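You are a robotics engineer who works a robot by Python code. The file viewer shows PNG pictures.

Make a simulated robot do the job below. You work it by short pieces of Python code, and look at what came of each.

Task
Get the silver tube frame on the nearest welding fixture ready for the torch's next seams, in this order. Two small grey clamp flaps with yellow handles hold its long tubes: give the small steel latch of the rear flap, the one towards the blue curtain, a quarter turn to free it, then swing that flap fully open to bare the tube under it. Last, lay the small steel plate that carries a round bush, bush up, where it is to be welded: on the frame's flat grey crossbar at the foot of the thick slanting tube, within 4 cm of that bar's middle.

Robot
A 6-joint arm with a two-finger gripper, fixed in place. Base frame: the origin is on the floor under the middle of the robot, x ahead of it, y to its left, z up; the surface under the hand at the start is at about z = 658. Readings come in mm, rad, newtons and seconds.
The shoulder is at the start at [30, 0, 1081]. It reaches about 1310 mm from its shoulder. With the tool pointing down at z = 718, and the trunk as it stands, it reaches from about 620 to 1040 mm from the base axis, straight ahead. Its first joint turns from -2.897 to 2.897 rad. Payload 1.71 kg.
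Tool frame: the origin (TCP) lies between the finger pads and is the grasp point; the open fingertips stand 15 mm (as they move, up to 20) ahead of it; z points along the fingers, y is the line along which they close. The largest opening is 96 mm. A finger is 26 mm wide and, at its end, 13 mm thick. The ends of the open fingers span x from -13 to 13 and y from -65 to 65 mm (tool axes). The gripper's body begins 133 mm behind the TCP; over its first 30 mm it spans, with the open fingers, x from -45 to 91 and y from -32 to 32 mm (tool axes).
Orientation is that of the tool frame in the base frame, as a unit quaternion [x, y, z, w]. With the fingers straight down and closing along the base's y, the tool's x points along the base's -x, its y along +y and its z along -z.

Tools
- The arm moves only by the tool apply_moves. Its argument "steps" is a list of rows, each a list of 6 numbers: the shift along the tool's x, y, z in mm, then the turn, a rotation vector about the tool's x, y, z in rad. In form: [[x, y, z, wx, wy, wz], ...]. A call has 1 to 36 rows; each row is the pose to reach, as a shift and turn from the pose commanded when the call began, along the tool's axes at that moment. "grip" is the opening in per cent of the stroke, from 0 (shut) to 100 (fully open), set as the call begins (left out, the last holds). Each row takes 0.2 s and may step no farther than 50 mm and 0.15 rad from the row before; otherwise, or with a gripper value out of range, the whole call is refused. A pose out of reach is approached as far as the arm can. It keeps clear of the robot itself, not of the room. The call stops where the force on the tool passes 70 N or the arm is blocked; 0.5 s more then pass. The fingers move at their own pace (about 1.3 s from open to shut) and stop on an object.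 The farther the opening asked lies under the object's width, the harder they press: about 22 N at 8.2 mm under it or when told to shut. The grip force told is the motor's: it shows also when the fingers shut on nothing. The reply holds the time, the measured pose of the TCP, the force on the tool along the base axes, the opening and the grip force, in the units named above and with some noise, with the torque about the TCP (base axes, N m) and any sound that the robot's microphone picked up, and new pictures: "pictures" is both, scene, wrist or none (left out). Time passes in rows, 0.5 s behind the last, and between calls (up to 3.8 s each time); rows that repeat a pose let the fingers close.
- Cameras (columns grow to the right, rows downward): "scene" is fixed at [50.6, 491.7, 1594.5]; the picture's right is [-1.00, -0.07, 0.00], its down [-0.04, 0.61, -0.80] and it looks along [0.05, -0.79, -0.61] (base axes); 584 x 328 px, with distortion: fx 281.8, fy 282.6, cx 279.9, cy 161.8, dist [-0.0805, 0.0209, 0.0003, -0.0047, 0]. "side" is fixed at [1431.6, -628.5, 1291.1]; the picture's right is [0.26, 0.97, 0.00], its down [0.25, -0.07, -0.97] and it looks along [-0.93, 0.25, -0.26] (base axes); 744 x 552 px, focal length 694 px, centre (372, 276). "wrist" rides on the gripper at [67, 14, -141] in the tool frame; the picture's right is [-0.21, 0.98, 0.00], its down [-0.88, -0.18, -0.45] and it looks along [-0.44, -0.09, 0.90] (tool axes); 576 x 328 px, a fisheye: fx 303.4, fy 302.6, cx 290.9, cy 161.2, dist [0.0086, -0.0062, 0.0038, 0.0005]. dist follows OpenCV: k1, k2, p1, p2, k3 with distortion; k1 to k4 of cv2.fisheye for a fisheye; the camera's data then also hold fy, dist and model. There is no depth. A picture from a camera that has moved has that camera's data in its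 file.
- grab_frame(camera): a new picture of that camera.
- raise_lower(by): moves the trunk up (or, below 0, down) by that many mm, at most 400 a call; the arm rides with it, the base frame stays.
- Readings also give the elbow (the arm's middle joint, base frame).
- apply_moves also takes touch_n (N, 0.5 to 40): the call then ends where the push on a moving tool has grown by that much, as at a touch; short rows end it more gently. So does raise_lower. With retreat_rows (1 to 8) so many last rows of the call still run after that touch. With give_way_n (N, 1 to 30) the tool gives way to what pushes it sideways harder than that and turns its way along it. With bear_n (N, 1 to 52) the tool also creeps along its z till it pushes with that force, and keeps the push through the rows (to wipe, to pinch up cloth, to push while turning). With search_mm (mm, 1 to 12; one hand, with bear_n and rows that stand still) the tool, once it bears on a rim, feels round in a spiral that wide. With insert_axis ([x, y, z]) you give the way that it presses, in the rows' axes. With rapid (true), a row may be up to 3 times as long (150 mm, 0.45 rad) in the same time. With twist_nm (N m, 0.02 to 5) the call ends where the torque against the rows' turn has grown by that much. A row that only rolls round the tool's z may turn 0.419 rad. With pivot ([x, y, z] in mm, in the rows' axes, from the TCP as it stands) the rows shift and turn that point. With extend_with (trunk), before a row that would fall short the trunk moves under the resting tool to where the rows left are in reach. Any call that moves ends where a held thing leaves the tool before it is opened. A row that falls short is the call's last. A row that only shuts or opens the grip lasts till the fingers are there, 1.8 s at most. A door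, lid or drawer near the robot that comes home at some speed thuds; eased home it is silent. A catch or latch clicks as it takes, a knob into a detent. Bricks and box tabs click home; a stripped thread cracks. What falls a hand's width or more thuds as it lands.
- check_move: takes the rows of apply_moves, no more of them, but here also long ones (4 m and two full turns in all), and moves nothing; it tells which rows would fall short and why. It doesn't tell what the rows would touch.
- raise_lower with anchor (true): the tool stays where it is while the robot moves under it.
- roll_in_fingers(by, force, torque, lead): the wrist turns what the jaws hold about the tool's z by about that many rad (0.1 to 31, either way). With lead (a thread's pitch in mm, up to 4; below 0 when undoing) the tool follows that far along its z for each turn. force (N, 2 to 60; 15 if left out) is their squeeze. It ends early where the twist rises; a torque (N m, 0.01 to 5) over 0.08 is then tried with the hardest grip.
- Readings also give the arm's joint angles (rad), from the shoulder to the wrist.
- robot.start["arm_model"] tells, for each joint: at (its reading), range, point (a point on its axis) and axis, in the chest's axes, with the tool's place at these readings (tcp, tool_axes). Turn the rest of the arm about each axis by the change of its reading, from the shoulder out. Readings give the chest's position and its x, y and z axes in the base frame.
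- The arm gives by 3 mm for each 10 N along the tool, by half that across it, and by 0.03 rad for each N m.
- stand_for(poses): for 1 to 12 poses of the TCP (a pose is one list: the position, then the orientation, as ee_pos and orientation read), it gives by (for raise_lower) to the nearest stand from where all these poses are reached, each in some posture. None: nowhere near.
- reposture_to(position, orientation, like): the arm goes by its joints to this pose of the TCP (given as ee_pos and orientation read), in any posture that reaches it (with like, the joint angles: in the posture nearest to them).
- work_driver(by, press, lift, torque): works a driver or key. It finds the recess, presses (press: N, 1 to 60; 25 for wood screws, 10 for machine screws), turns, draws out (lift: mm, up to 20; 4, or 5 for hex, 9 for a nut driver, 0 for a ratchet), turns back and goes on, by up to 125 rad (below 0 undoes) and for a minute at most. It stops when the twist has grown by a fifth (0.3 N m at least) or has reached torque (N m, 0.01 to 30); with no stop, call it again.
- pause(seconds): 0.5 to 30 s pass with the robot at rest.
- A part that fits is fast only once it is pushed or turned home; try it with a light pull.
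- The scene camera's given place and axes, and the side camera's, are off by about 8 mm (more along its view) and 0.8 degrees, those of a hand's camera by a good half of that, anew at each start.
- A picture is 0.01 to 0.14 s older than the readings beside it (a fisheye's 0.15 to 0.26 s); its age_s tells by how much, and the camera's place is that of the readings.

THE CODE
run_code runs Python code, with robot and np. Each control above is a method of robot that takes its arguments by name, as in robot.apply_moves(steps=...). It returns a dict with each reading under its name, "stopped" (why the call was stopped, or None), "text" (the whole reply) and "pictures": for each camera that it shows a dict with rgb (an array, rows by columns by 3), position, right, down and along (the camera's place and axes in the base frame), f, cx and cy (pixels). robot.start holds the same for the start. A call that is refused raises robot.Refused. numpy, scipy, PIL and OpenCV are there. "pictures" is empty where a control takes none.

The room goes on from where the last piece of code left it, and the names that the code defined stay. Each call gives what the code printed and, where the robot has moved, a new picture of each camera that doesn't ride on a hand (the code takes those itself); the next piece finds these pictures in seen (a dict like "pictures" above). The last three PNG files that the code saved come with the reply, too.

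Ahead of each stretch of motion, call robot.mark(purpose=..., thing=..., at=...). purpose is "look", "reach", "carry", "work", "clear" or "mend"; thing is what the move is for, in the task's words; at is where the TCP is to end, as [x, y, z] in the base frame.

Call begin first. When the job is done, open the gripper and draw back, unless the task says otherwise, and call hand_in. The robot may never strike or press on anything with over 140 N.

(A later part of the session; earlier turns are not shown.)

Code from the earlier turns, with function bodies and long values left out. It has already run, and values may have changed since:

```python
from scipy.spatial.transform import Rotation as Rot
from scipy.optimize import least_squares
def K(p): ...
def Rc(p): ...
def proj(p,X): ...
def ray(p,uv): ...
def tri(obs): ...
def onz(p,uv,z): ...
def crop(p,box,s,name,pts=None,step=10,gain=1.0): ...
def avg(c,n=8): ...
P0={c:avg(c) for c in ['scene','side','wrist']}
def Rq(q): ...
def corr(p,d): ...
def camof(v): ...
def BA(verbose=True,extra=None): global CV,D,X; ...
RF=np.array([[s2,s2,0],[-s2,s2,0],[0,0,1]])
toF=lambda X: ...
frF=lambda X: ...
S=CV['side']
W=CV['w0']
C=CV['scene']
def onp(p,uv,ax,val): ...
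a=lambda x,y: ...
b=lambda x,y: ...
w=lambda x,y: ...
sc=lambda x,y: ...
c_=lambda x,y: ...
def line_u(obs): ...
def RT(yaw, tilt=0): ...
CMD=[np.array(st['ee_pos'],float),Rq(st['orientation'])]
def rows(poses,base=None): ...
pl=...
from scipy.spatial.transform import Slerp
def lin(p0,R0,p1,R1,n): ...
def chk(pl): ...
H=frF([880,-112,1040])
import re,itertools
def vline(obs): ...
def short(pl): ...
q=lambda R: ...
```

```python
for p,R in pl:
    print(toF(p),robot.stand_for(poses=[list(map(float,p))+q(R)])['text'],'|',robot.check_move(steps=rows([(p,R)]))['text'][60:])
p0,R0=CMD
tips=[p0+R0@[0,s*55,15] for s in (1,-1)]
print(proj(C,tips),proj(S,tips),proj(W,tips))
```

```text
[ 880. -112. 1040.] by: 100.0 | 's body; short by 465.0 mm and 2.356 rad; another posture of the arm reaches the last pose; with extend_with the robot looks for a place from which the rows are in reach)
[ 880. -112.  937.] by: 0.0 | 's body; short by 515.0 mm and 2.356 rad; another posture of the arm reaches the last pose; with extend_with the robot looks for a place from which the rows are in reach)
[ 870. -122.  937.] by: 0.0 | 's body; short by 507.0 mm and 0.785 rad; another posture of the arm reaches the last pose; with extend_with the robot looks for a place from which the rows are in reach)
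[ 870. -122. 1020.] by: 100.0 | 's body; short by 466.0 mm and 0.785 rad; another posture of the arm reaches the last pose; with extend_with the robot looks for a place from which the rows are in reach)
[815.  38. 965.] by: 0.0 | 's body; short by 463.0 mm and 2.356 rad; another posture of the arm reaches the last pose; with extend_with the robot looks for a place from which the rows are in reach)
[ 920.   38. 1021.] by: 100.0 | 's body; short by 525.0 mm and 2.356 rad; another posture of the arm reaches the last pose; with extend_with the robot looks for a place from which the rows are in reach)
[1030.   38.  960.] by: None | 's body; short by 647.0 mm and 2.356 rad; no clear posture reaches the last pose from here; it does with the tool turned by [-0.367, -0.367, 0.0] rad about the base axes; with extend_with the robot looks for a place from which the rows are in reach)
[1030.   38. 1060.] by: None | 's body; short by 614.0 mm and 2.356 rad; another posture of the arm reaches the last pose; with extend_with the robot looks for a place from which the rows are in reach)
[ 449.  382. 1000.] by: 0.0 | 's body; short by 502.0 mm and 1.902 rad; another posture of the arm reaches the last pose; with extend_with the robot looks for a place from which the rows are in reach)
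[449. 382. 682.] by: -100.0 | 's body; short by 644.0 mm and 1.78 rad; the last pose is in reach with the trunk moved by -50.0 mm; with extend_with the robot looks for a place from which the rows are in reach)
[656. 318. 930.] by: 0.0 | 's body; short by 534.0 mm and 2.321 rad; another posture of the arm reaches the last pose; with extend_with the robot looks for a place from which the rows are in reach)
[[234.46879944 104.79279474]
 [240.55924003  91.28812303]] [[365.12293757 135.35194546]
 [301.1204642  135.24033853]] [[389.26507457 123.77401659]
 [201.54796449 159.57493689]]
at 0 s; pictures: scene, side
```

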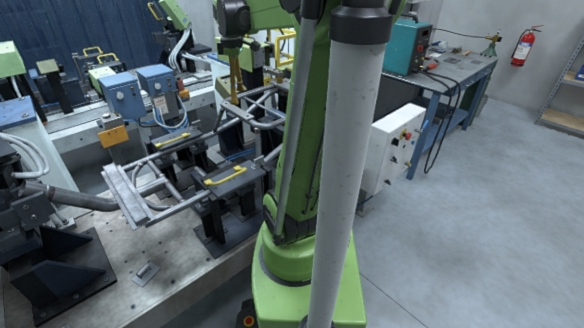

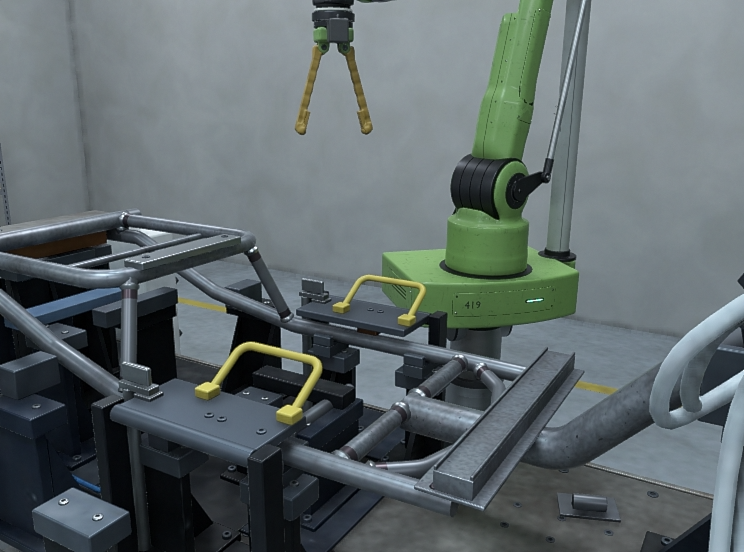

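```python
Rp=Rot.from_rotvec([0,0.0155,0]).as_matrix()
sh=np.array([30,0,1081.]);L1=499.5
wr0=np.array([229.5,-384.2,1478.7]);el0=np.array([-25.6,106,1565.3]);L2=np.linalg.norm(wr0-el0)
fa0=np.arcsin((el0[2]-wr0[2])/L2)
def wristpos(q1,q2,fa):
    f=np.array([np.cos(q1),-np.sin(q1),0]);z=np.array([0,0,1.])
    return Rp@(sh+L1*(np.sin(q2)*f+np.cos(q2)*z)+L2*(np.cos(fa)*f-np.sin(fa)*z))
off=CMD[0]-wristpos(1.091,-.243,fa0);print(L2,fa0,off)
J0=np.array([1.091,-.243,fa0])
def jp(js,n=6):
    out=[];a_=J0
    for b_ in js:
        b_=J0+np.array(b_)
        out+=[(wristpos(*(a_+(b_-a_)*t))+off,CMD[1]) for t in np.linspace(0,1,n+1)[1:]];a_=b_
    return out
for d1 in [-.8,-.4,-.15,0,.15,.4,.8]:
    for df in [-.3,0,.2]:
        t=robot.check_move(steps=rows(jp([[d1,0,df]],16)+[(wristpos(*(J0+[d1,.3,df]))+off,CMD[1])]))['text']
        print(d1,df,t[t.find('(row'):][:75] if 'short' in t else t)
```

```text
559.3492737100854 0.15544805059261185 [  -0.00267394    0.09262121 -253.08854304]
-0.8 -0.3 (row 17: the arm would meet the robot's body; short by 145.0 mm and 0.0 rad
-0.8 0 (row 17: the arm would meet the robot's body; short by 145.0 mm and 0.0 rad
-0.8 0.2 (row 7: the arm would meet the robot's body; short by 14.0 mm and 0.0 rad; 
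-0.4 -0.3 (row 5: the arm would meet the robot's body; short by 9.0 mm and 0.0 rad; a
-0.4 0 (row 17: the arm would meet the robot's body; short by 149.0 mm and 0.0 rad
-0.4 0.2 (row 7: the arm would meet the robot's body; short by 5.0 mm and 0.0 rad; a
-0.15 -0.3 (row 11: the arm would meet the robot's body; short by 13.0 mm and 0.0 rad;
-0.15 0 (row 17: the arm would meet the robot's body; short by 149.0 mm and 0.0 rad
-0.15 0.2 (row 8: the arm would meet the robot's body; short by 8.0 mm and 0.0 rad; a
0 -0.3 (row 14: the arm would meet the robot's body; short by 4.0 mm and 0.0 rad; 
0 0 (row 17: the arm would meet the robot's body; short by 149.0 mm and 0.0 rad
0 0.2 (row 8: the arm would meet the robot's body; short by 7.0 mm and 0.0 rad; a
0.15 -0.3 (row 17: the arm would meet the robot's body; short by 149.0 mm and 0.0 rad
0.15 0 (row 17: the arm would meet the robot's body; short by 149.0 mm and 0.0 rad
0.15 0.2 (row 8: the arm would meet the robot's body; short by 4.0 mm and 0.0 rad; a
0.4 -0.3 (row 7: the arm would meet the robot's body; short by 6.0 mm and 0.0 rad; a
0.4 0 (row 17: the arm would meet the robot's body; short by 150.0 mm and 0.0 rad
0.4 0.2 (row 9: the arm would meet the robot's body; short by 11.0 mm and 0.0 rad; 
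0.8 -0.3 (row 4: the arm would meet the robot's body; short by 9.0 mm and 0.0 rad; a
0.8 0 every row is in reach
0.8 0.2 (row 9: the arm would meet the robot's body; short by 8.0 mm and 0.0 rad; a
at 0 s; pictures: scene, side
```

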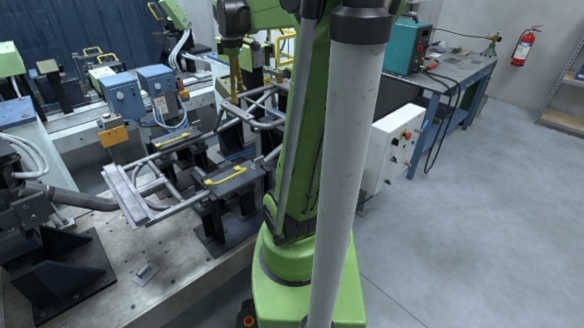

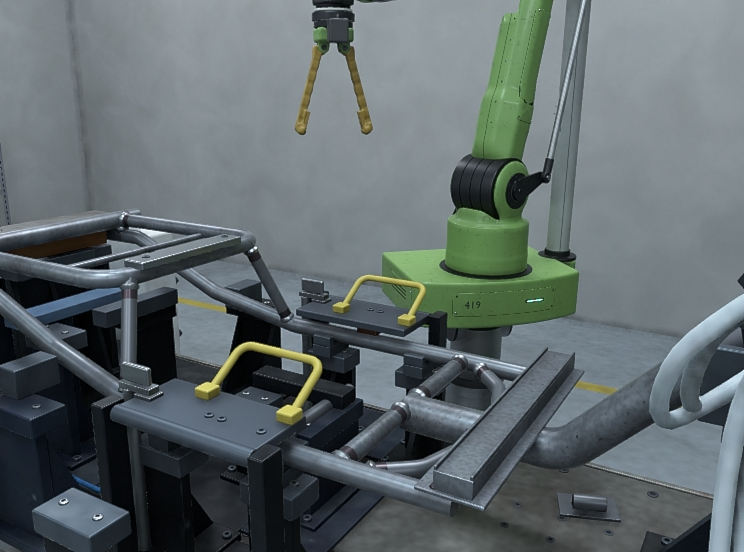

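```python
import time
from scipy.special import comb
def prof(n,ra=0.25,rd=None):
    rd=ra if rd is None else rd
    t=(np.arange(n*20)+.5)/(n*20)
    v=np.ones_like(t)
    if ra>0: v=np.minimum(v,np.sin(np.clip(t/ra,0,1)*np.pi/2))
    if rd>0: v=np.minimum(v,np.sin(np.clip((1-t)/rd,0,1)*np.pi/2))
    s=np.cumsum(v)/v.sum(); return s[19::20]
def bez(pts,R1,n,base=None,ra=.25,rd=None,rot=(0,1)):
    p0,R0=base or CMD
    Pn=np.array([p0]+list(pts));k=len(Pn)-1;t=np.linspace(0,1,400)
    B=sum(np.outer(comb(k,i)*t**i*(1-t)**(k-i),Pn[i]) for i in range(k+1))
    L=np.r_[0,np.cumsum(np.linalg.norm(np.diff(B,axis=0),axis=1)+1e-9)];L/=L[-1]
    sl=Slerp([0,1],Rot.from_matrix([R0,R1]))
    return [(np.array([np.interp(s,L,B[:,j]) for j in range(3)]),sl(np.clip((s-rot[0])/(rot[1]-rot[0]),0,1)).as_matrix()) for s in prof(n,ra,rd)]
def lim(pl,base=None):
    a_=[tuple(base or CMD)]+pl
    return max(np.linalg.norm(x[0]-y[0]) for x,y in zip(a_,a_[1:])).round(1),round(max(Rot.from_matrix(x[1].T@y[1]).magnitude() for x,y in zip(a_,a_[1:])),3)
H=frF([880,-112,1010]); good=[];t0=time.time()
rng=np.random.default_rng(0)
for i in range(40):
    c1=toF(CMD[0])+[200,rng.uniform(-60,80),rng.uniform(-80,40)]
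    path=bez([frF(c1),frF([880,-112,1150]),H],RT(90),20)
    t=robot.check_move(steps=rows(path))['text']
    print(c1.round(),t[t.find('(row'):][:75] if 'short' in t else t)
    if 'short' not in t: good.append(path)
    if time.time()-t0>60: break
print(lim(path),time.time()-t0)
```

```text
[ 650.  -63. 1175.] (row 2: the arm would meet the robot's body; short by 16.0 mm and 0.07 rad;
[ 650. -147. 1144.] (row 2: the arm would meet the robot's body; short by 16.0 mm and 0.07 rad;
[ 650.  -39. 1252.] (row 2: the arm would meet the robot's body; short by 17.0 mm and 0.07 rad;
[ 650.  -68. 1230.] (row 2: the arm would meet the robot's body; short by 17.0 mm and 0.07 rad;
[ 650.  -76. 1255.] (row 2: the arm would meet the robot's body; short by 17.0 mm and 0.07 rad;
[ 650.  -38. 1143.] (row 2: the arm would meet the robot's body; short by 16.0 mm and 0.07 rad;
[ 650.  -33. 1146.] (row 2: the arm would meet the robot's body; short by 16.0 mm and 0.07 rad;
[ 650.  -50. 1163.] (row 2: the arm would meet the robot's body; short by 16.0 mm and 0.07 rad;
[ 650.  -32. 1207.] (row 2: the arm would meet the robot's body; short by 17.0 mm and 0.07 rad;
[ 650. -111. 1193.] (row 2: the arm would meet the robot's body; short by 16.0 mm and 0.07 rad;
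[ 650. -149. 1157.] (row 2: the arm would meet the robot's body; short by 17.0 mm and 0.087 rad
[ 650.  -59. 1220.] (row 2: the arm would meet the robot's body; short by 17.0 mm and 0.07 rad;
[ 650.  -66. 1188.] (row 2: the arm would meet the robot's body; short by 16.0 mm and 0.07 rad;
[ 650.  -13. 1260.] (row 2: the arm would meet the robot's body; short by 17.0 mm and 0.07 rad;
[ 650.  -57. 1220.] (row 2: the arm would meet the robot's body; short by 17.0 mm and 0.07 rad;
[ 650.  -56. 1189.] (row 2: the arm would meet the robot's body; short by 16.0 mm and 0.07 rad;
[ 650. -134. 1229.] (row 1: the arm would meet the robot's body; short by 3.0 mm and 0.017 rad;
[ 650.  -79. 1180.] (row 2: the arm would meet the robot's body; short by 16.0 mm and 0.07 rad;
[ 650.  -85. 1249.] (row 2: the arm would meet the robot's body; short by 17.0 mm and 0.07 rad;
[ 650.  -22. 1185.] (row 2: the arm would meet the robot's body; short by 17.0 mm and 0.07 rad;
[ 650.  -73. 1181.] (row 2: the arm would meet the robot's body; short by 16.0 mm and 0.07 rad;
[ 650.  -69. 1183.] (row 2: the arm would meet the robot's body; short by 16.0 mm and 0.07 rad;
[ 650.  -98. 1249.] (row 2: the arm would meet the robot's body; short by 17.0 mm and 0.07 rad;
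[ 650. -121. 1217.] (row 1: the arm would meet the robot's body; short by 3.0 mm and 0.017 rad;
[ 650. -141. 1242.] (row 1: the arm would meet the robot's body; short by 3.0 mm and 0.017 rad;
[ 650.  -42. 1171.] (row 2: the arm would meet the robot's body; short by 16.0 mm and 0.07 rad;
[ 650.  -30. 1149.] (row 2: the arm would meet the robot's body; short by 16.0 mm and 0.07 rad;
[ 650. -106. 1160.] (row 2: the arm would meet the robot's body; short by 16.0 mm and 0.07 rad;
[ 650.  -90. 1238.] (row 2: the arm would meet the robot's body; short by 17.0 mm and 0.07 rad;
[ 650. -120. 1149.] (row 2: the arm would meet the robot's body; short by 16.0 mm and 0.07 rad;
[ 650.  -96. 1166.] (row 2: the arm would meet the robot's body; short by 16.0 mm and 0.07 rad;
[ 650. -140. 1212.] (row 1: the arm would meet the robot's body; short by 3.0 mm and 0.017 rad;
[ 650. -111. 1223.] (row 2: the arm would meet the robot's body; short by 17.0 mm and 0.07 rad;
[ 650. -125. 1255.] (row 2: the arm would meet the robot's body; short by 17.0 mm and 0.07 rad;
[ 650. -101. 1155.] (row 2: the arm would meet the robot's body; short by 16.0 mm and 0.07 rad;
[ 650.  -65. 1254.] (row 2: the arm would meet the robot's body; short by 17.0 mm and 0.07 rad;
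[ 650.  -91. 1257.] (row 2: the arm would meet the robot's body; short by 17.0 mm and 0.07 rad;
[ 650.  -83. 1193.] (row 2: the arm would meet the robot's body; short by 16.0 mm and 0.07 rad;
[ 650.  -66. 1262.] (row 2: the arm would meet the robot's body; short by 17.0 mm and 0.07 rad;
[ 650.  -20. 1198.] (row 2: the arm would meet the robot's body; short by 17.0 mm and 0.07 rad;
(32.0, 0.144) 33.90987253189087
at 0 s; pictures: scene, side
```

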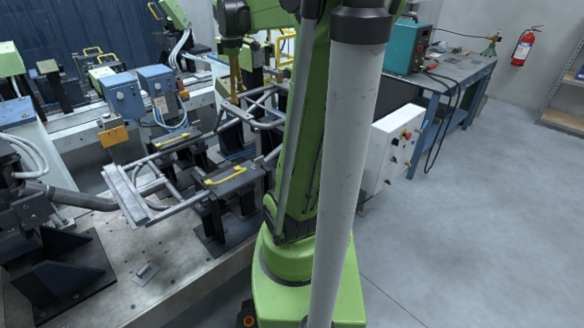

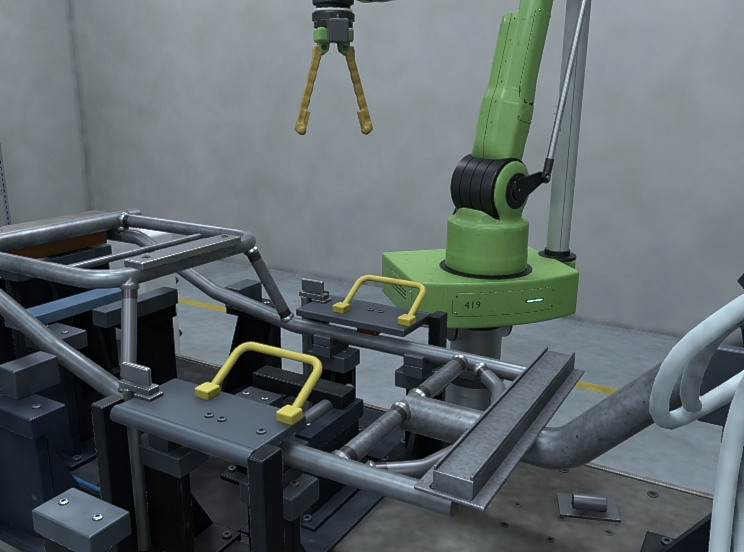

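```python
good=[]
for n in [20,21,22]:
  for ra in [0.05,.1,.13,.16,.19,.22,.28,.32]:
    path=bez([frF([650,-100,1215]),frF([880,-112,1150]),H],RT(90),n,ra=ra,rd=.22)
    t=robot.check_move(steps=rows(path))['text']
    print(n,ra,lim(path),np.linalg.norm(path[0][0]-CMD[0]).round(1),t[t.find('(row'):][:75] if 'short' in t else t)
    if 'short' not in t: good.append(path)
for d in np.arange(.5,9,.5):
    print(d,short([(CMD[0]+frF([d,0,0]),CMD[1]),(CMD[0]+frF([200,0,0]),CMD[1])])[:90])
```

```text
20 0.05 (28.8, 0.131) 18.4 (row 1: the arm would meet the robot's body; short by 16.0 mm and 0.07 rad;
20 0.1 (29.4, 0.133) 11.0 (row 1: the arm would meet the robot's body; short by 10.0 mm and 0.035 rad
20 0.13 (29.8, 0.135) 8.7 (row 1: the arm would meet the robot's body; short by 6.0 mm and 0.035 rad;
20 0.16 (30.2, 0.137) 7.3 (row 1: the arm would meet the robot's body; short by 5.0 mm and 0.017 rad;
20 0.19 (30.6, 0.138) 6.2 (row 1: the arm would meet the robot's body; short by 4.0 mm and 0.017 rad;
20 0.22 (31.0, 0.14) 5.5 (row 1: the arm would meet the robot's body; short by 3.0 mm and 0.017 rad;
20 0.28 (31.8, 0.144) 4.4 (row 2: the arm would meet the robot's body; short by 15.0 mm and 0.07 rad;
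20 0.32 (32.4, 0.147) 4.0 (row 2: the arm would meet the robot's body; short by 13.0 mm and 0.052 rad
21 0.05 (27.5, 0.124) 17.0 (row 1: the arm would meet the robot's body; short by 15.0 mm and 0.07 rad;
21 0.1 (28.0, 0.127) 10.0 (row 1: the arm would meet the robot's body; short by 7.0 mm and 0.035 rad;
21 0.13 (28.4, 0.129) 7.9 (row 1: the arm would meet the robot's body; short by 6.0 mm and 0.035 rad;
21 0.16 (28.7, 0.13) 6.6 (row 1: the arm would meet the robot's body; short by 4.0 mm and 0.017 rad;
21 0.19 (29.1, 0.132) 5.7 (row 1: the arm would meet the robot's body; short by 3.0 mm and 0.017 rad;
21 0.22 (29.5, 0.134) 5.0 (row 2: the arm would meet the robot's body; short by 17.0 mm and 0.07 rad;
21 0.28 (30.3, 0.137) 4.0 (row 2: the arm would meet the robot's body; short by 13.0 mm and 0.052 rad
21 0.32 (30.8, 0.14) 3.6 (row 2: the arm would meet the robot's body; short by 12.0 mm and 0.052 rad
22 0.05 (26.2, 0.119) 15.7 (row 1: the arm would meet the robot's body; short by 14.0 mm and 0.07 rad;
22 0.1 (26.8, 0.121) 9.2 (row 1: the arm would meet the robot's body; short by 7.0 mm and 0.035 rad;
22 0.13 (27.1, 0.123) 7.3 (row 1: the arm would meet the robot's body; short by 5.0 mm and 0.017 rad;
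22 0.16 (27.4, 0.124) 6.0 (row 1: the arm would meet the robot's body; short by 4.0 mm and 0.017 rad;
22 0.19 (27.8, 0.126) 5.2 (row 1: the arm would meet the robot's body; short by 3.0 mm and 0.017 rad;
22 0.22 (28.1, 0.127) 4.5 (row 2: the arm would meet the robot's body; short by 15.0 mm and 0.07 rad;
22 0.28 (28.9, 0.131) 3.7 (row 2: the arm would meet the robot's body; short by 12.0 mm and 0.052 rad
22 0.32 (29.4, 0.133) 3.3 (row 2: the arm would meet the robot's body; short by 10.0 mm and 0.052 rad
0.5 row 2 (row 2: the arm would meet the robot's body; short by 197.0 mm and 0.0 rad; another 
1.0 row 2 (row 2: the arm would meet the robot's body; short by 197.0 mm and 0.0 rad; another 
1.5 row 2 (row 2: the arm would meet the robot's body; short by 198.0 mm and 0.0 rad; another 
2.0 row 2 (row 2: the arm would meet the robot's body; short by 197.0 mm and 0.0 rad; another 
2.5 row 2 (row 2: the arm would meet the robot's body; short by 197.0 mm and 0.0 rad; another 
3.0 row 2 (row 2: the arm would meet the robot's body; short by 197.0 mm and 0.0 rad; another 
3.5 row 2 (row 2: the arm would meet the robot's body; short by 197.0 mm and 0.0 rad; another 
4.0 row 2 (row 2: the arm would meet the robot's body; short by 197.0 mm and 0.0 rad; another 
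4.5 row 2 (row 2: the arm would meet the robot's body; short by 197.0 mm and 0.0 rad; another 
5.0 row 2 (row 2: the arm would meet the robot's body; short by 197.0 mm and 0.0 rad; another 
5.5 row 1, 2 (row 1: the arm would meet the robot's body; short by 3.0 mm and 0.0 rad; another
6.0 row 1, 2 (row 1: the arm would meet the robot's body; short by 4.0 mm and 0.0 rad; another
6.5 row 1, 2 (row 1: the arm would meet the robot's body; short by 4.0 mm and 0.0 rad; another
7.0 row 1, 2 (row 1: the arm would meet the robot's body; short by 5.0 mm and 0.0 rad; another
7.5 row 1, 2 (row 1: the arm would meet the robot's body; short by 6.0 mm and 0.0 rad; another
8.0 row 1, 2 (row 1: the arm would meet the robot's body; short by 6.0 mm and 0.0 rad; another
8.5 row 1, 2 (row 1: the arm would meet the robot's body; short by 6.0 mm and 0.0 rad; another
at 0 s; pictures: scene, side
```

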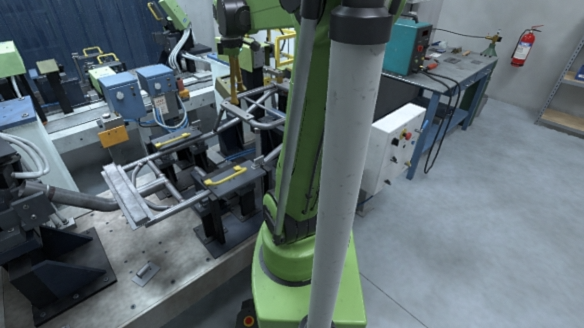

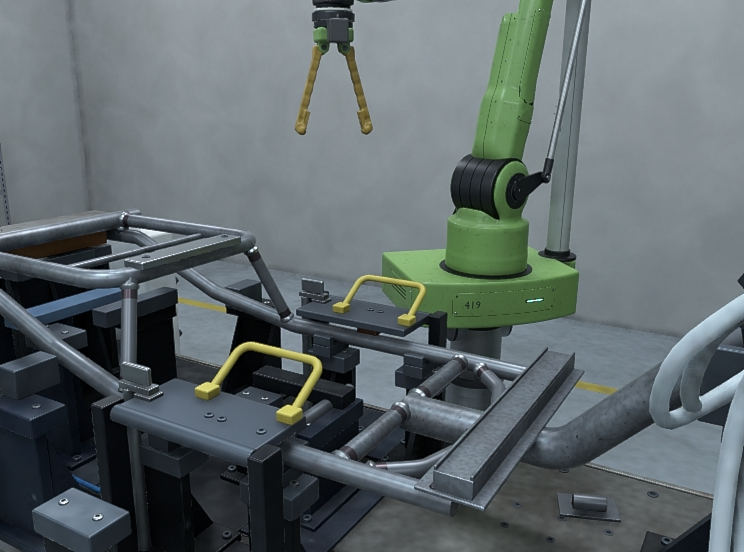

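```python
def ik3(p,R):
    wp=p-R[:,2]*253.1
    return least_squares(lambda j:wristpos(*j)-wp,[.9,.4,.4]).x
H=frF([880,-104,1025]);j=ik3(H,RT(90));print(j)
dp=j[2]-fa0
like=[j[0],j[1],0,1.759+dp-(j[1]+.243),0,1.562-dp,-j[0]+2.356];print(np.round(like,3))
for t in np.linspace(0,1,11): print(toF(wristpos(*(J0+(j-J0)*t))+off))
```

```text
[0.94879404 0.70739534 0.31669593]
[0.949 0.707 0.    0.97  0.    1.401 1.407]
[ 449.7  -92.6 1222.4]
[ 494.7  -99.7 1222.3]
[ 540.4 -105.7 1217.8]
[ 586.4 -110.5 1208.7]
[ 632.3 -114.  1195.2]
[ 677.6 -116.1 1177.2]
[ 721.9 -116.7 1154.9]
[ 764.6 -115.8 1128.3]
[ 805.5 -113.3 1097.7]
[ 844.1 -109.4 1063.2]
[ 879.9 -103.9 1025. ]
at 0 s; pictures: none, as the robot has not moved
```

```python
fl=lambda x:[float(v) for v in x]
robot.mark(purpose='reach',thing='latch of the rear flap',at=fl(frF([881,-112,934]).round()))
try:
    r=robot.reposture_to(position=fl(H),orientation=q(RT(90)),like=fl(like)); print(r['text']); CMD=[H.copy(),RT(90)]
    print(toF(r['ee_pos']))
except robot.Refused as e: print('refused',e)
w1=avg('wrist');crop(w1,(0,0,576,328),3,'a.png',step=20)
```

```text
refused it found no way there; nothing moved
at 0 s; pictures: scene, side, a.png
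```

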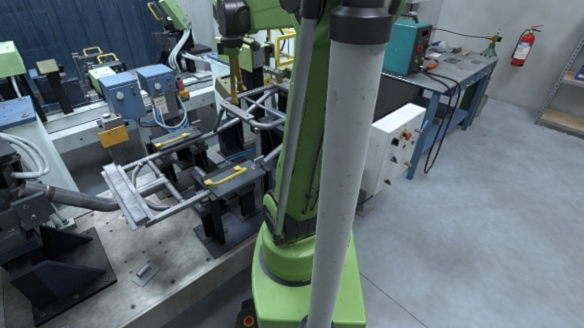

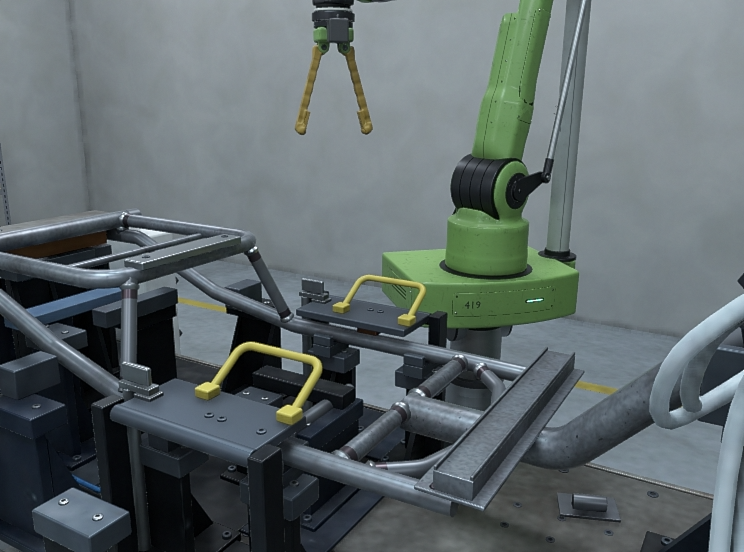

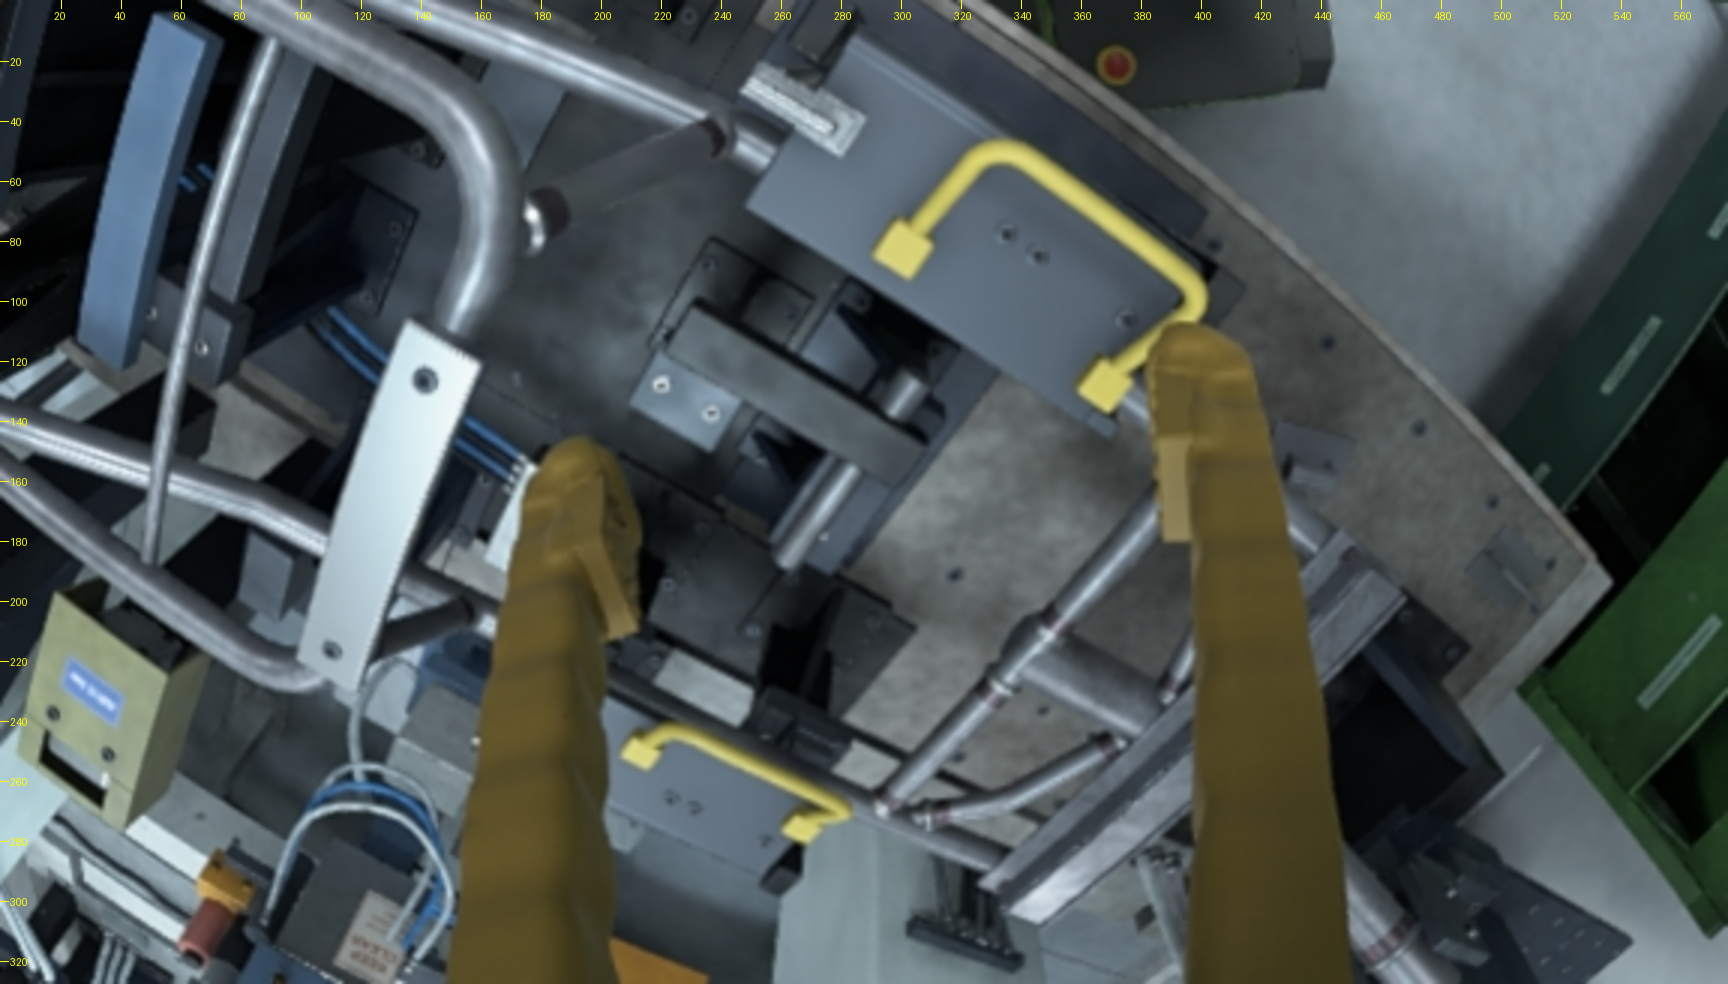

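```python
def go(path,show=True,**kw):
    global CMD,last
    r=robot.apply_moves(steps=rows(path),**kw); last=r
    p=np.array(r['ee_pos']);R=Rq(r['orientation'])
    e=np.linalg.norm(p-path[-1][0])
    if r['stopped'] or e>8 or 'give_way_n' in kw: CMD=[p,R]
    else: CMD=[path[-1][0].copy(),path[-1][1].copy()]
    if show: print(r['text'])
    print('F',toF(p),'aim',toF(path[-1][0]),'rot err',(Rot.from_matrix(RF.T@R@path[-1][1].T@RF).as_rotvec()).round(3),'force F',toF(r['wrist_force']))
    return r
H=frF([880,-106,1010])
path=bez([frF([650,-130,1215]),frF([880,-106,1150]),H],RT(90),20,ra=.22)
print(lim(path))
robot.mark(purpose='reach',thing='latch of the rear flap',at=fl(frF([881,-112,934]).round()))
r=go(path,grip=45)
w1=avg('wrist');crop(w1,(0,0,576,328),3,'a.png',step=20)
```

```text
(31.0, 0.14)
time: 1.7
ee_pos: [251.9, -384.2, 1223.6]
orientation: [0.004, 1.0, -0.003, -0.002]
wrist_force: [-0.3, -0.1, -0.7]
moment: [-0.04, 0.01, 0.0]
opening: 43.7
finger_force: 0.1
joint angles: [1.093, -0.243, 0.0, 1.759, 0.009, 1.562, -1.082]
elbow: [-25.9, 106.2, 1563.9]
out of reach, approached as far as the arm can: row 1 (row 1: the arm would meet the robot's body; short by 4.0 mm and 0.017 rad)
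joints allow a turn about the tool's z of: [4.014, -1.92]
trunk travel left (down, up): [-248.0, 142.0]
chest position: [16.5, -0.4, 1080.3]
chest axes: [[0.9999, 0.0002, -0.0154], [-0.0002, 1.0, -0.0001], [0.0154, 0.0001, 0.9999]]
F [ 449.8  -93.6 1223.6] aim [ 880. -106. 1010.] rot err [-0.005  0.008  2.348] force F [-0.1 -0.3 -0.7]
at 2 s; pictures: scene, side, a.png
```

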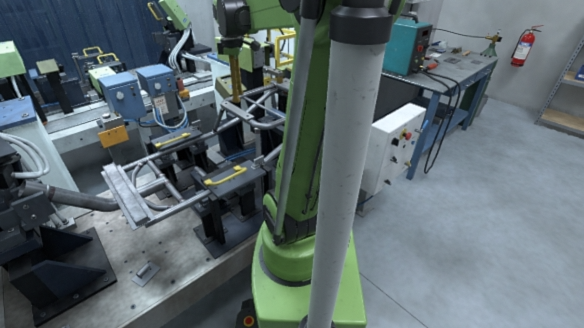

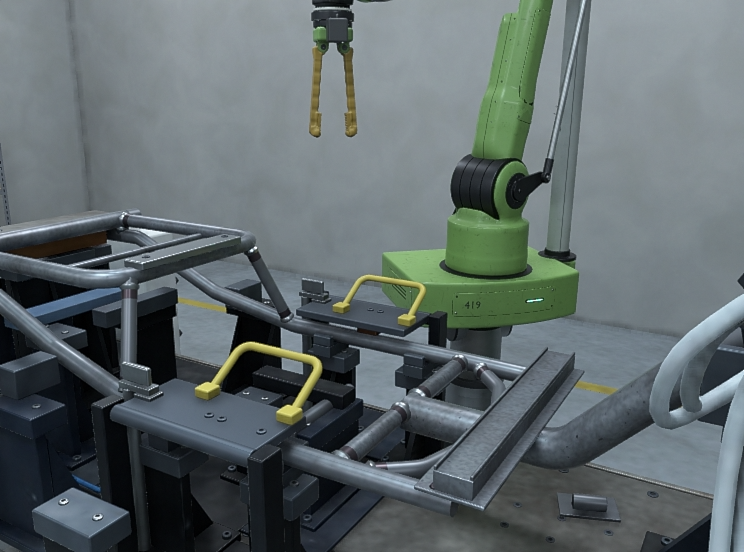

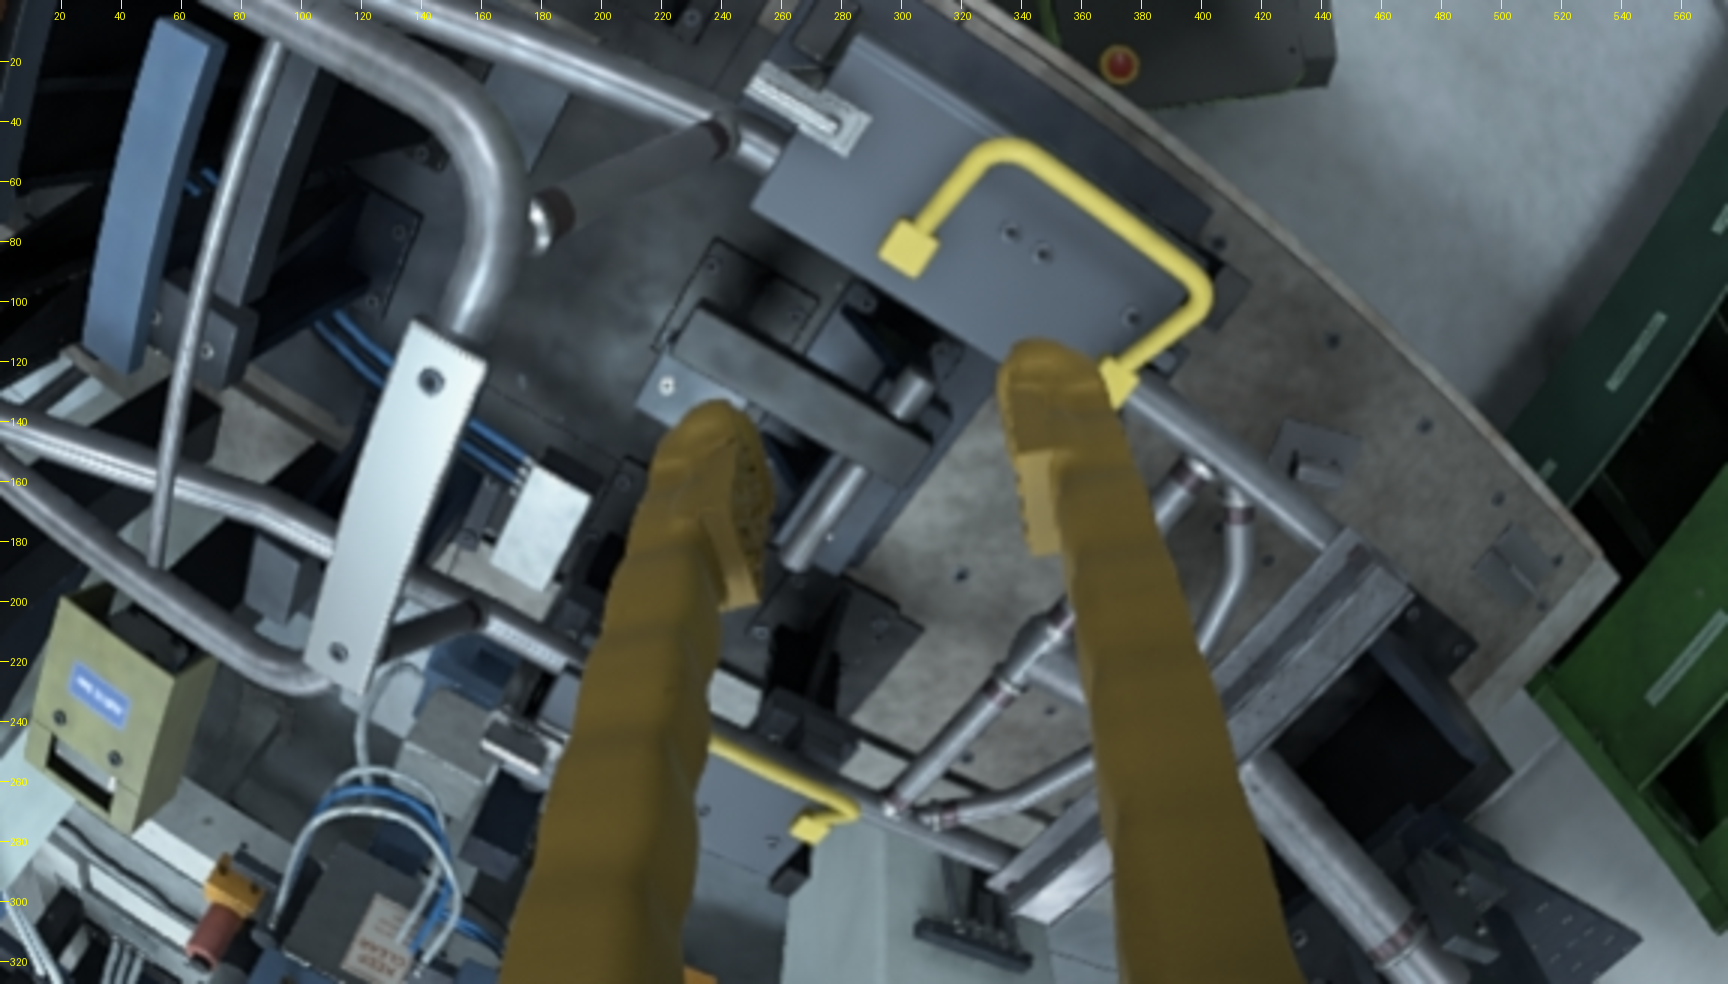

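```python
print(short([(H,RT(90))]))
def sf(p,R): return robot.stand_for(poses=[fl(p)+q(R)])['by']
t0=time.time()
for d2 in list(np.arange(-.06,.1,.01))+list(np.arange(.1,1.2,.05)):
    print(round(d2,2),[sf(wristpos(*(J0+[d1,d2,0]))+off,CMD[1]) for d1 in (-.8,-.3,0,.3,.8)])
print(time.time()-t0)
```

```text
row 1 (row 1: the arm would meet the robot's body; short by 480.0 mm and 2.339 rad; another posture of the arm reaches the last pose
-0.06 [0.0, 0.0, None, None, 0.0]
-0.05 [0.0, 0.0, None, None, 0.0]
-0.04 [0.0, 0.0, None, None, 0.0]
-0.03 [0.0, 0.0, None, None, 0.0]
-0.02 [0.0, 0.0, None, -200.0, 0.0]
-0.01 [0.0, 0.0, 0.0, 0.0, 0.0]
0.0 [0.0, 0.0, 0.0, 0.0, 0.0]
0.01 [0.0, -100.0, -100.0, -100.0, 0.0]
0.02 [-100.0, -100.0, -100.0, -100.0, 0.0]
0.03 [None, 100.0, 100.0, None, 0.0]
0.04 [100.0, 100.0, 100.0, 100.0, 0.0]
0.05 [100.0, 100.0, 100.0, 100.0, 0.0]
0.06 [100.0, 0.0, 100.0, 100.0, 0.0]
0.07 [100.0, 0.0, 100.0, 100.0, 0.0]
0.08 [100.0, 0.0, 0.0, 100.0, 0.0]
0.09 [100.0, 0.0, 0.0, 100.0, 0.0]
0.1 [100.0, 0.0, 0.0, 100.0, 0.0]
0.15 [0.0, 0.0, 0.0, 0.0, 0.0]
0.2 [0.0, 0.0, 0.0, 0.0, 0.0]
0.25 [0.0, 0.0, 0.0, 0.0, 0.0]
0.3 [0.0, 0.0, 0.0, 0.0, 0.0]
0.35 [0.0, 0.0, 0.0, 0.0, 0.0]
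0.4 [0.0, 0.0, 0.0, 0.0, 0.0]
0.45 [0.0, 0.0, 0.0, 0.0, 0.0]
0.5 [0.0, 0.0, 0.0, 0.0, 0.0]
0.55 [0.0, 0.0, 0.0, 0.0, 0.0]
0.6 [0.0, 0.0, 0.0, 0.0, 0.0]
0.65 [0.0, 0.0, 0.0, 0.0, 0.0]
0.7 [100.0, 100.0, 100.0, 0.0, 0.0]
0.75 [100.0, 100.0, 100.0, 100.0, 100.0]
0.8 [100.0, 100.0, 100.0, 100.0, 100.0]
0.85 [100.0, 100.0, 100.0, 100.0, 100.0]
0.9 [100.0, 100.0, 100.0, 100.0, 100.0]
0.95 [100.0, 100.0, 100.0, 100.0, 100.0]
1.0 [100.0, 100.0, 100.0, 100.0, 100.0]
1.05 [100.0, 100.0, 100.0, 100.0, 100.0]
1.1 [100.0, 100.0, 100.0, 100.0, 100.0]
1.15 [100.0, 100.0, 100.0, 100.0, 100.0]
11.452446699142456
at 2 s; pictures: scene, side
```

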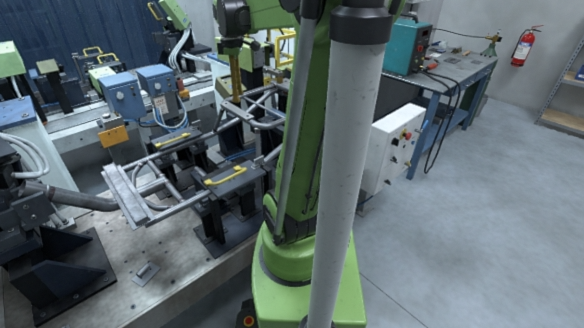

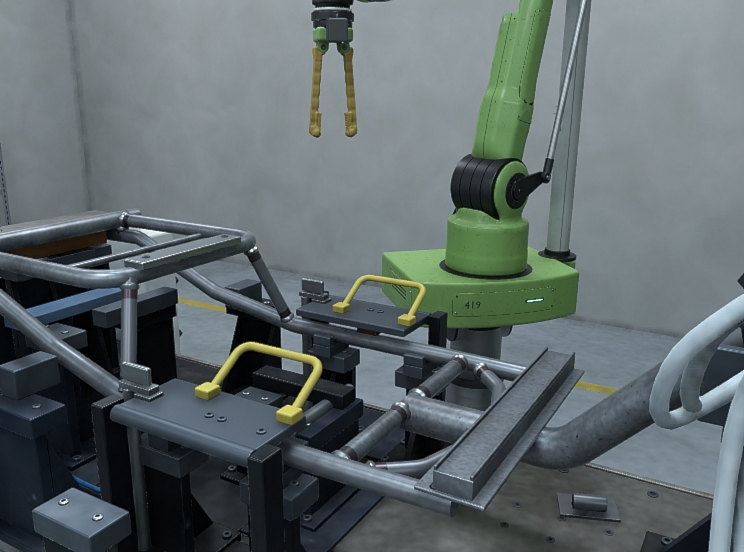

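```python
t0=time.time()
d2s=np.arange(-.08,.2,.015)
print(d2s.round(3))
for df in [-.4,-.2,-.1,0,.1,.2,.3,.45]:
    print('df',df)
    for d1 in [-.7,-.45,-.3,-.15,0,.2,.4,.6]:
        print('  %5.2f'%d1,''.join('.' if sf(wristpos(*(J0+[d1,d2,df]))+off,CMD[1])==0 else '#' for d2 in d2s))
print(time.time()-t0)
```

```text
[-0.08  -0.065 -0.05  -0.035 -0.02  -0.005  0.01   0.025  0.04   0.055
  0.07   0.085  0.1    0.115  0.13   0.145  0.16   0.175  0.19 ]
df -0.4
  -0.70 ......######.......
  -0.45 ##########.........
  -0.30 ##########.........
  -0.15 ##########.........
   0.00 ###########........
   0.20 #############......
   0.40 #####.######.......
   0.60 #####..............
df -0.2
  -0.70 .......#####.......
  -0.45 #####.####.........
  -0.30 ##########.........
  -0.15 ##########.........
   0.00 #####.#####........
   0.20 ######.######......
   0.40 #####..#####.......
   0.60 #####..............
df -0.1
  -0.70 .......#####.......
  -0.45 ......####.........
  -0.30 ###...####.........
  -0.15 ##########.........
   0.00 #####.#####........
   0.20 ######.######......
   0.40 #####..#####.......
   0.60 #####..............
df 0
  -0.70 ......######.......
  -0.45 ......####.........
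  -0.30 ......####.........
  -0.15 #####.####.........
   0.00 #####.#####........
   0.20 #############......
   0.40 #####.######.......
   0.60 #####..............
df 0.1
  -0.70 ......######.......
  -0.45 ......####.........
  -0.30 ......###..........
  -0.15 #####.####.........
   0.00 #####.#####........
   0.20 #####.######.......
   0.40 #####.######.......
   0.60 ####...............
df 0.2
  -0.70 .....######........
  -0.45 .....####..........
  -0.30 .....####..........
  -0.15 ####.####..........
   0.00 ####.#####.........
   0.20 ############.......
   0.40 ####.######........
   0.60 ####...............
df 0.3
  -0.70 ....######.........
  -0.45 ....####...........
  -0.30 ....####...........
  -0.15 ###.####...........
   0.00 ###.#####..........
   0.20 ###########........
   0.40 ###.######.........
   0.60 ###................
df 0.45
  -0.70 .#######...........
  -0.45 .####..............
  -0.30 .####..............
  -0.15 .####..............
   0.00 .#####.............
   0.20 ########...........
   0.40 .#######...........
   0.60 ...................
73.67616248130798
at 2 s; pictures: scene, side
```

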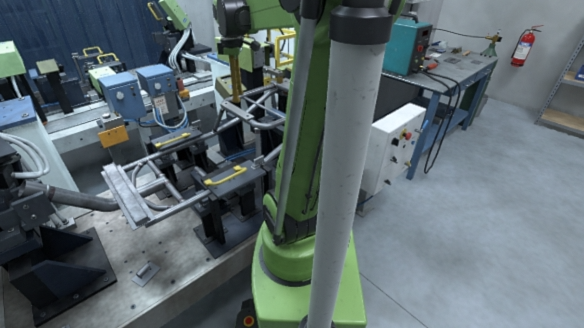

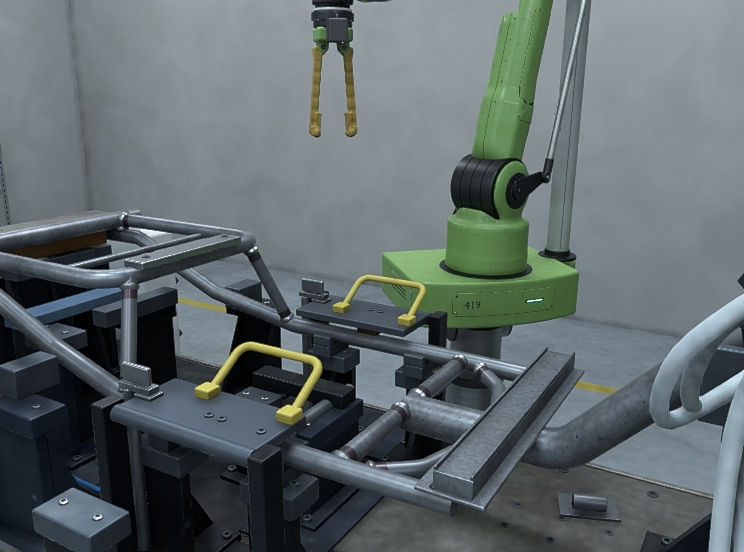

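```python
t0=time.time()
d2s=np.r_[np.arange(-.024,.02,.003),np.arange(.02,.15,.01)]
print(d2s.round(3))
for df in [0,-.08]:
    print('df',df)
    for d1 in ([-1.6,-1.3,-1.1,-1.0,-.9] if df==0 else [])+list(np.arange(0,.66,.05)):
        print('  %5.2f'%d1,''.join('.' if sf(wristpos(*(J0+[d1,d2,df]))+off,CMD[1])==0 else '#' for d2 in d2s))
print(time.time()-t0)
```

```text
[-0.024 -0.021 -0.018 -0.015 -0.012 -0.009 -0.006 -0.003 -0.     0.003
  0.006  0.009  0.012  0.015  0.018  0.02   0.03   0.04   0.05   0.06
  0.07   0.08   0.09   0.1    0.11   0.12   0.13   0.14 ]
df 0
  -1.60 ............................
  -1.30 ............................
  -1.10 ............................
  -1.00 ............................
  -0.90 .................######.....
   0.00 ####.......##########.......
   0.05 ###........###########......
   0.10 ##.........###########......
   0.15 #######....############.....
   0.20 ########...#############....
   0.25 #######....##############...
   0.30 ###........#############....
   0.35 ###........#############....
   0.40 #####......############.....
   0.45 ######.....##########.......
   0.50 ########....#######.........
   0.55 ########....................
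   0.60 ###.........................
   0.65 ............................
df -0.08
   0.00 #####......##########.......
   0.05 ####.......###########......
   0.10 ###.........###########.....
   0.15 ########....###########.....
   0.20 #########...############....
   0.25 ########....#############...
   0.30 ####........############....
   0.35 ####........############....
   0.40 #####.......###########.....
   0.45 #######.....##########......
   0.50 #########....#######........
   0.55 ########....................
   0.60 ####........................
   0.65 ............................
62.917885065078735
at 2 s; pictures: scene, side
```

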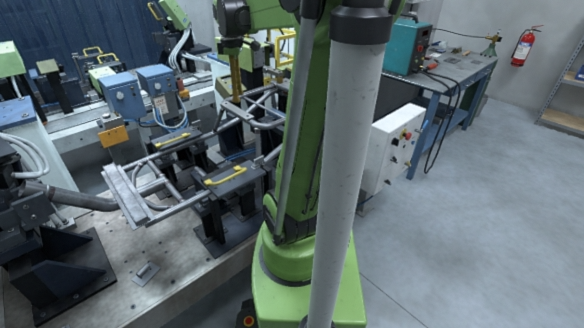

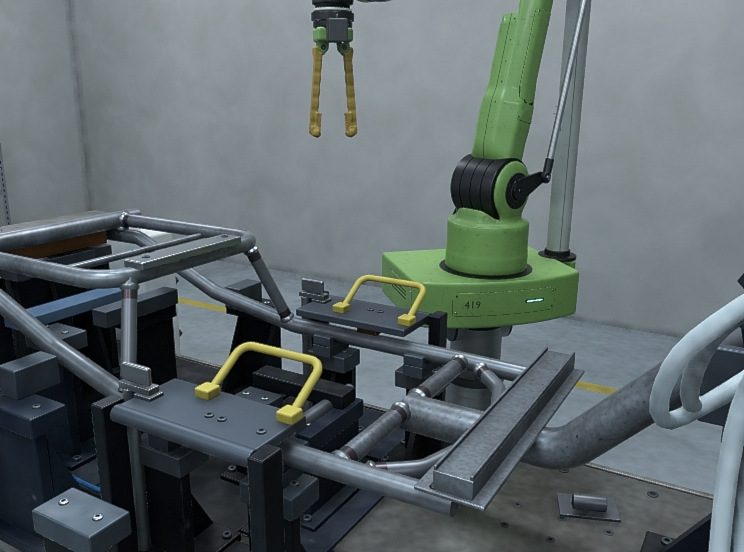

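```python
jH=ik3(H,RT(90))-J0
def escape(c):
    js=[[.02,c*.5,0],[.07,c,0],[.145,c,0],[.23,c,0],[.32,c,0],[.405,c+.001,0],[.48,c+.002,0],[.54,c+.005,0],[.58,.022,0],[.59,.055,0],[.57,.10,0],[.53,.155,0]]
    ps=[wristpos(*(J0+np.array(j)))+off for j in js]
    d=ps[-1]-ps[-2];d/=np.linalg.norm(d)
    ps+=[p for p,_ in bez([ps[-1]+d*220,frF([880,-106,1190]),H],RT(90),18,base=[ps[-1],RT(90)],ra=0,rd=.3)]
    sl=Slerp([0,1],Rot.from_matrix([CMD[1],RT(90)]))
    s=np.r_[prof(len(ps)-3,.2),1,1,1]
    return [(p,sl(min(t,1)).as_matrix()) for p,t in zip(ps,s)]
for c in np.arange(-.008,.013,.001): 
    t=robot.check_move(steps=rows(escape(c)))['text'];print(round(c,3),t[t.find('(row'):][:75] if 'short' in t else t)
path=escape(.002);print(lim(path));print(np.array([toF(p) for p,_ in path]))
```

```text
-0.008 (row 4: the arm would meet the robot's body; short by 30.0 mm and 0.07 rad;
-0.007 (row 4: the arm would meet the robot's body; short by 27.0 mm and 0.07 rad;
-0.006 (row 4: the arm would meet the robot's body; short by 25.0 mm and 0.052 rad
-0.005 (row 4: the arm would meet the robot's body; short by 19.0 mm and 0.052 rad
-0.004 every row is in reach
-0.003 every row is in reach
-0.002 every row is in reach
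-0.001 every row is in reach
0.0 every row is in reach
0.001 every row is in reach
0.002 (row 3: the arm would meet the robot's body; short by 8.0 mm and 0.017 rad;
0.003 (row 3: the arm would meet the robot's body; short by 19.0 mm and 0.035 rad
0.004 (row 2: the arm would meet the robot's body; short by 7.0 mm and 0.017 rad;
0.005 (row 2: the arm would meet the robot's body; short by 16.0 mm and 0.035 rad
0.006 (row 2: the arm would meet the robot's body; short by 21.0 mm and 0.035 rad
0.007 (row 2: the arm would meet the robot's body; short by 23.0 mm and 0.052 rad
0.008 (row 1: the arm would meet the robot's body; short by 4.0 mm and 0.0 rad; a
0.009 (row 1: the arm would meet the robot's body; short by 4.0 mm and 0.0 rad; a
0.01 (row 1: the arm would meet the robot's body; short by 5.0 mm and 0.017 rad;
0.011 (row 1: the arm would meet the robot's body; short by 5.0 mm and 0.017 rad;
0.012 (row 1: the arm would meet the robot's body; short by 6.0 mm and 0.017 rad;
(41.5, 0.102)
[[ 447.5 -101.  1222.6]
 [ 440.5 -121.5 1223.1]
 [ 427.5 -151.3 1223.5]
 [ 410.  -183.7 1224.1]
 [ 388.7 -216.3 1224.7]
 [ 366.2 -245.5 1225.3]
 [ 344.4 -269.7 1226. ]
 [ 326.4 -288.7 1226.7]
 [ 317.8 -305.6 1228.7]
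 [ 324.5 -320.9 1232.1]
 [ 345.8 -332.1 1235.7]
 [ 378.7 -339.7 1238.6]
 [ 419.7 -345.2 1241.1]
 [ 461.1 -343.8 1241.6]
 [ 502.  -336.9 1240.1]
 [ 541.8 -325.7 1236.7]
 [ 580.4 -311.2 1231.7]
 [ 617.6 -294.2 1224.9]
 [ 653.6 -275.3 1216.5]
 [ 688.2 -254.8 1206.3]
 [ 721.5 -233.3 1194.1]
 [ 753.4 -211.  1179.7]
 [ 783.7 -188.3 1162.7]
 [ 812.  -165.8 1142.3]
 [ 837.7 -144.3 1117.9]
 [ 858.6 -126.  1089.3]
 [ 872.1 -113.5 1059.4]
 [ 878.3 -107.6 1033.3]
 [ 879.9 -106.1 1016. ]
 [ 880.  -106.  1010. ]]
at 2 s; pictures: scene, side
```

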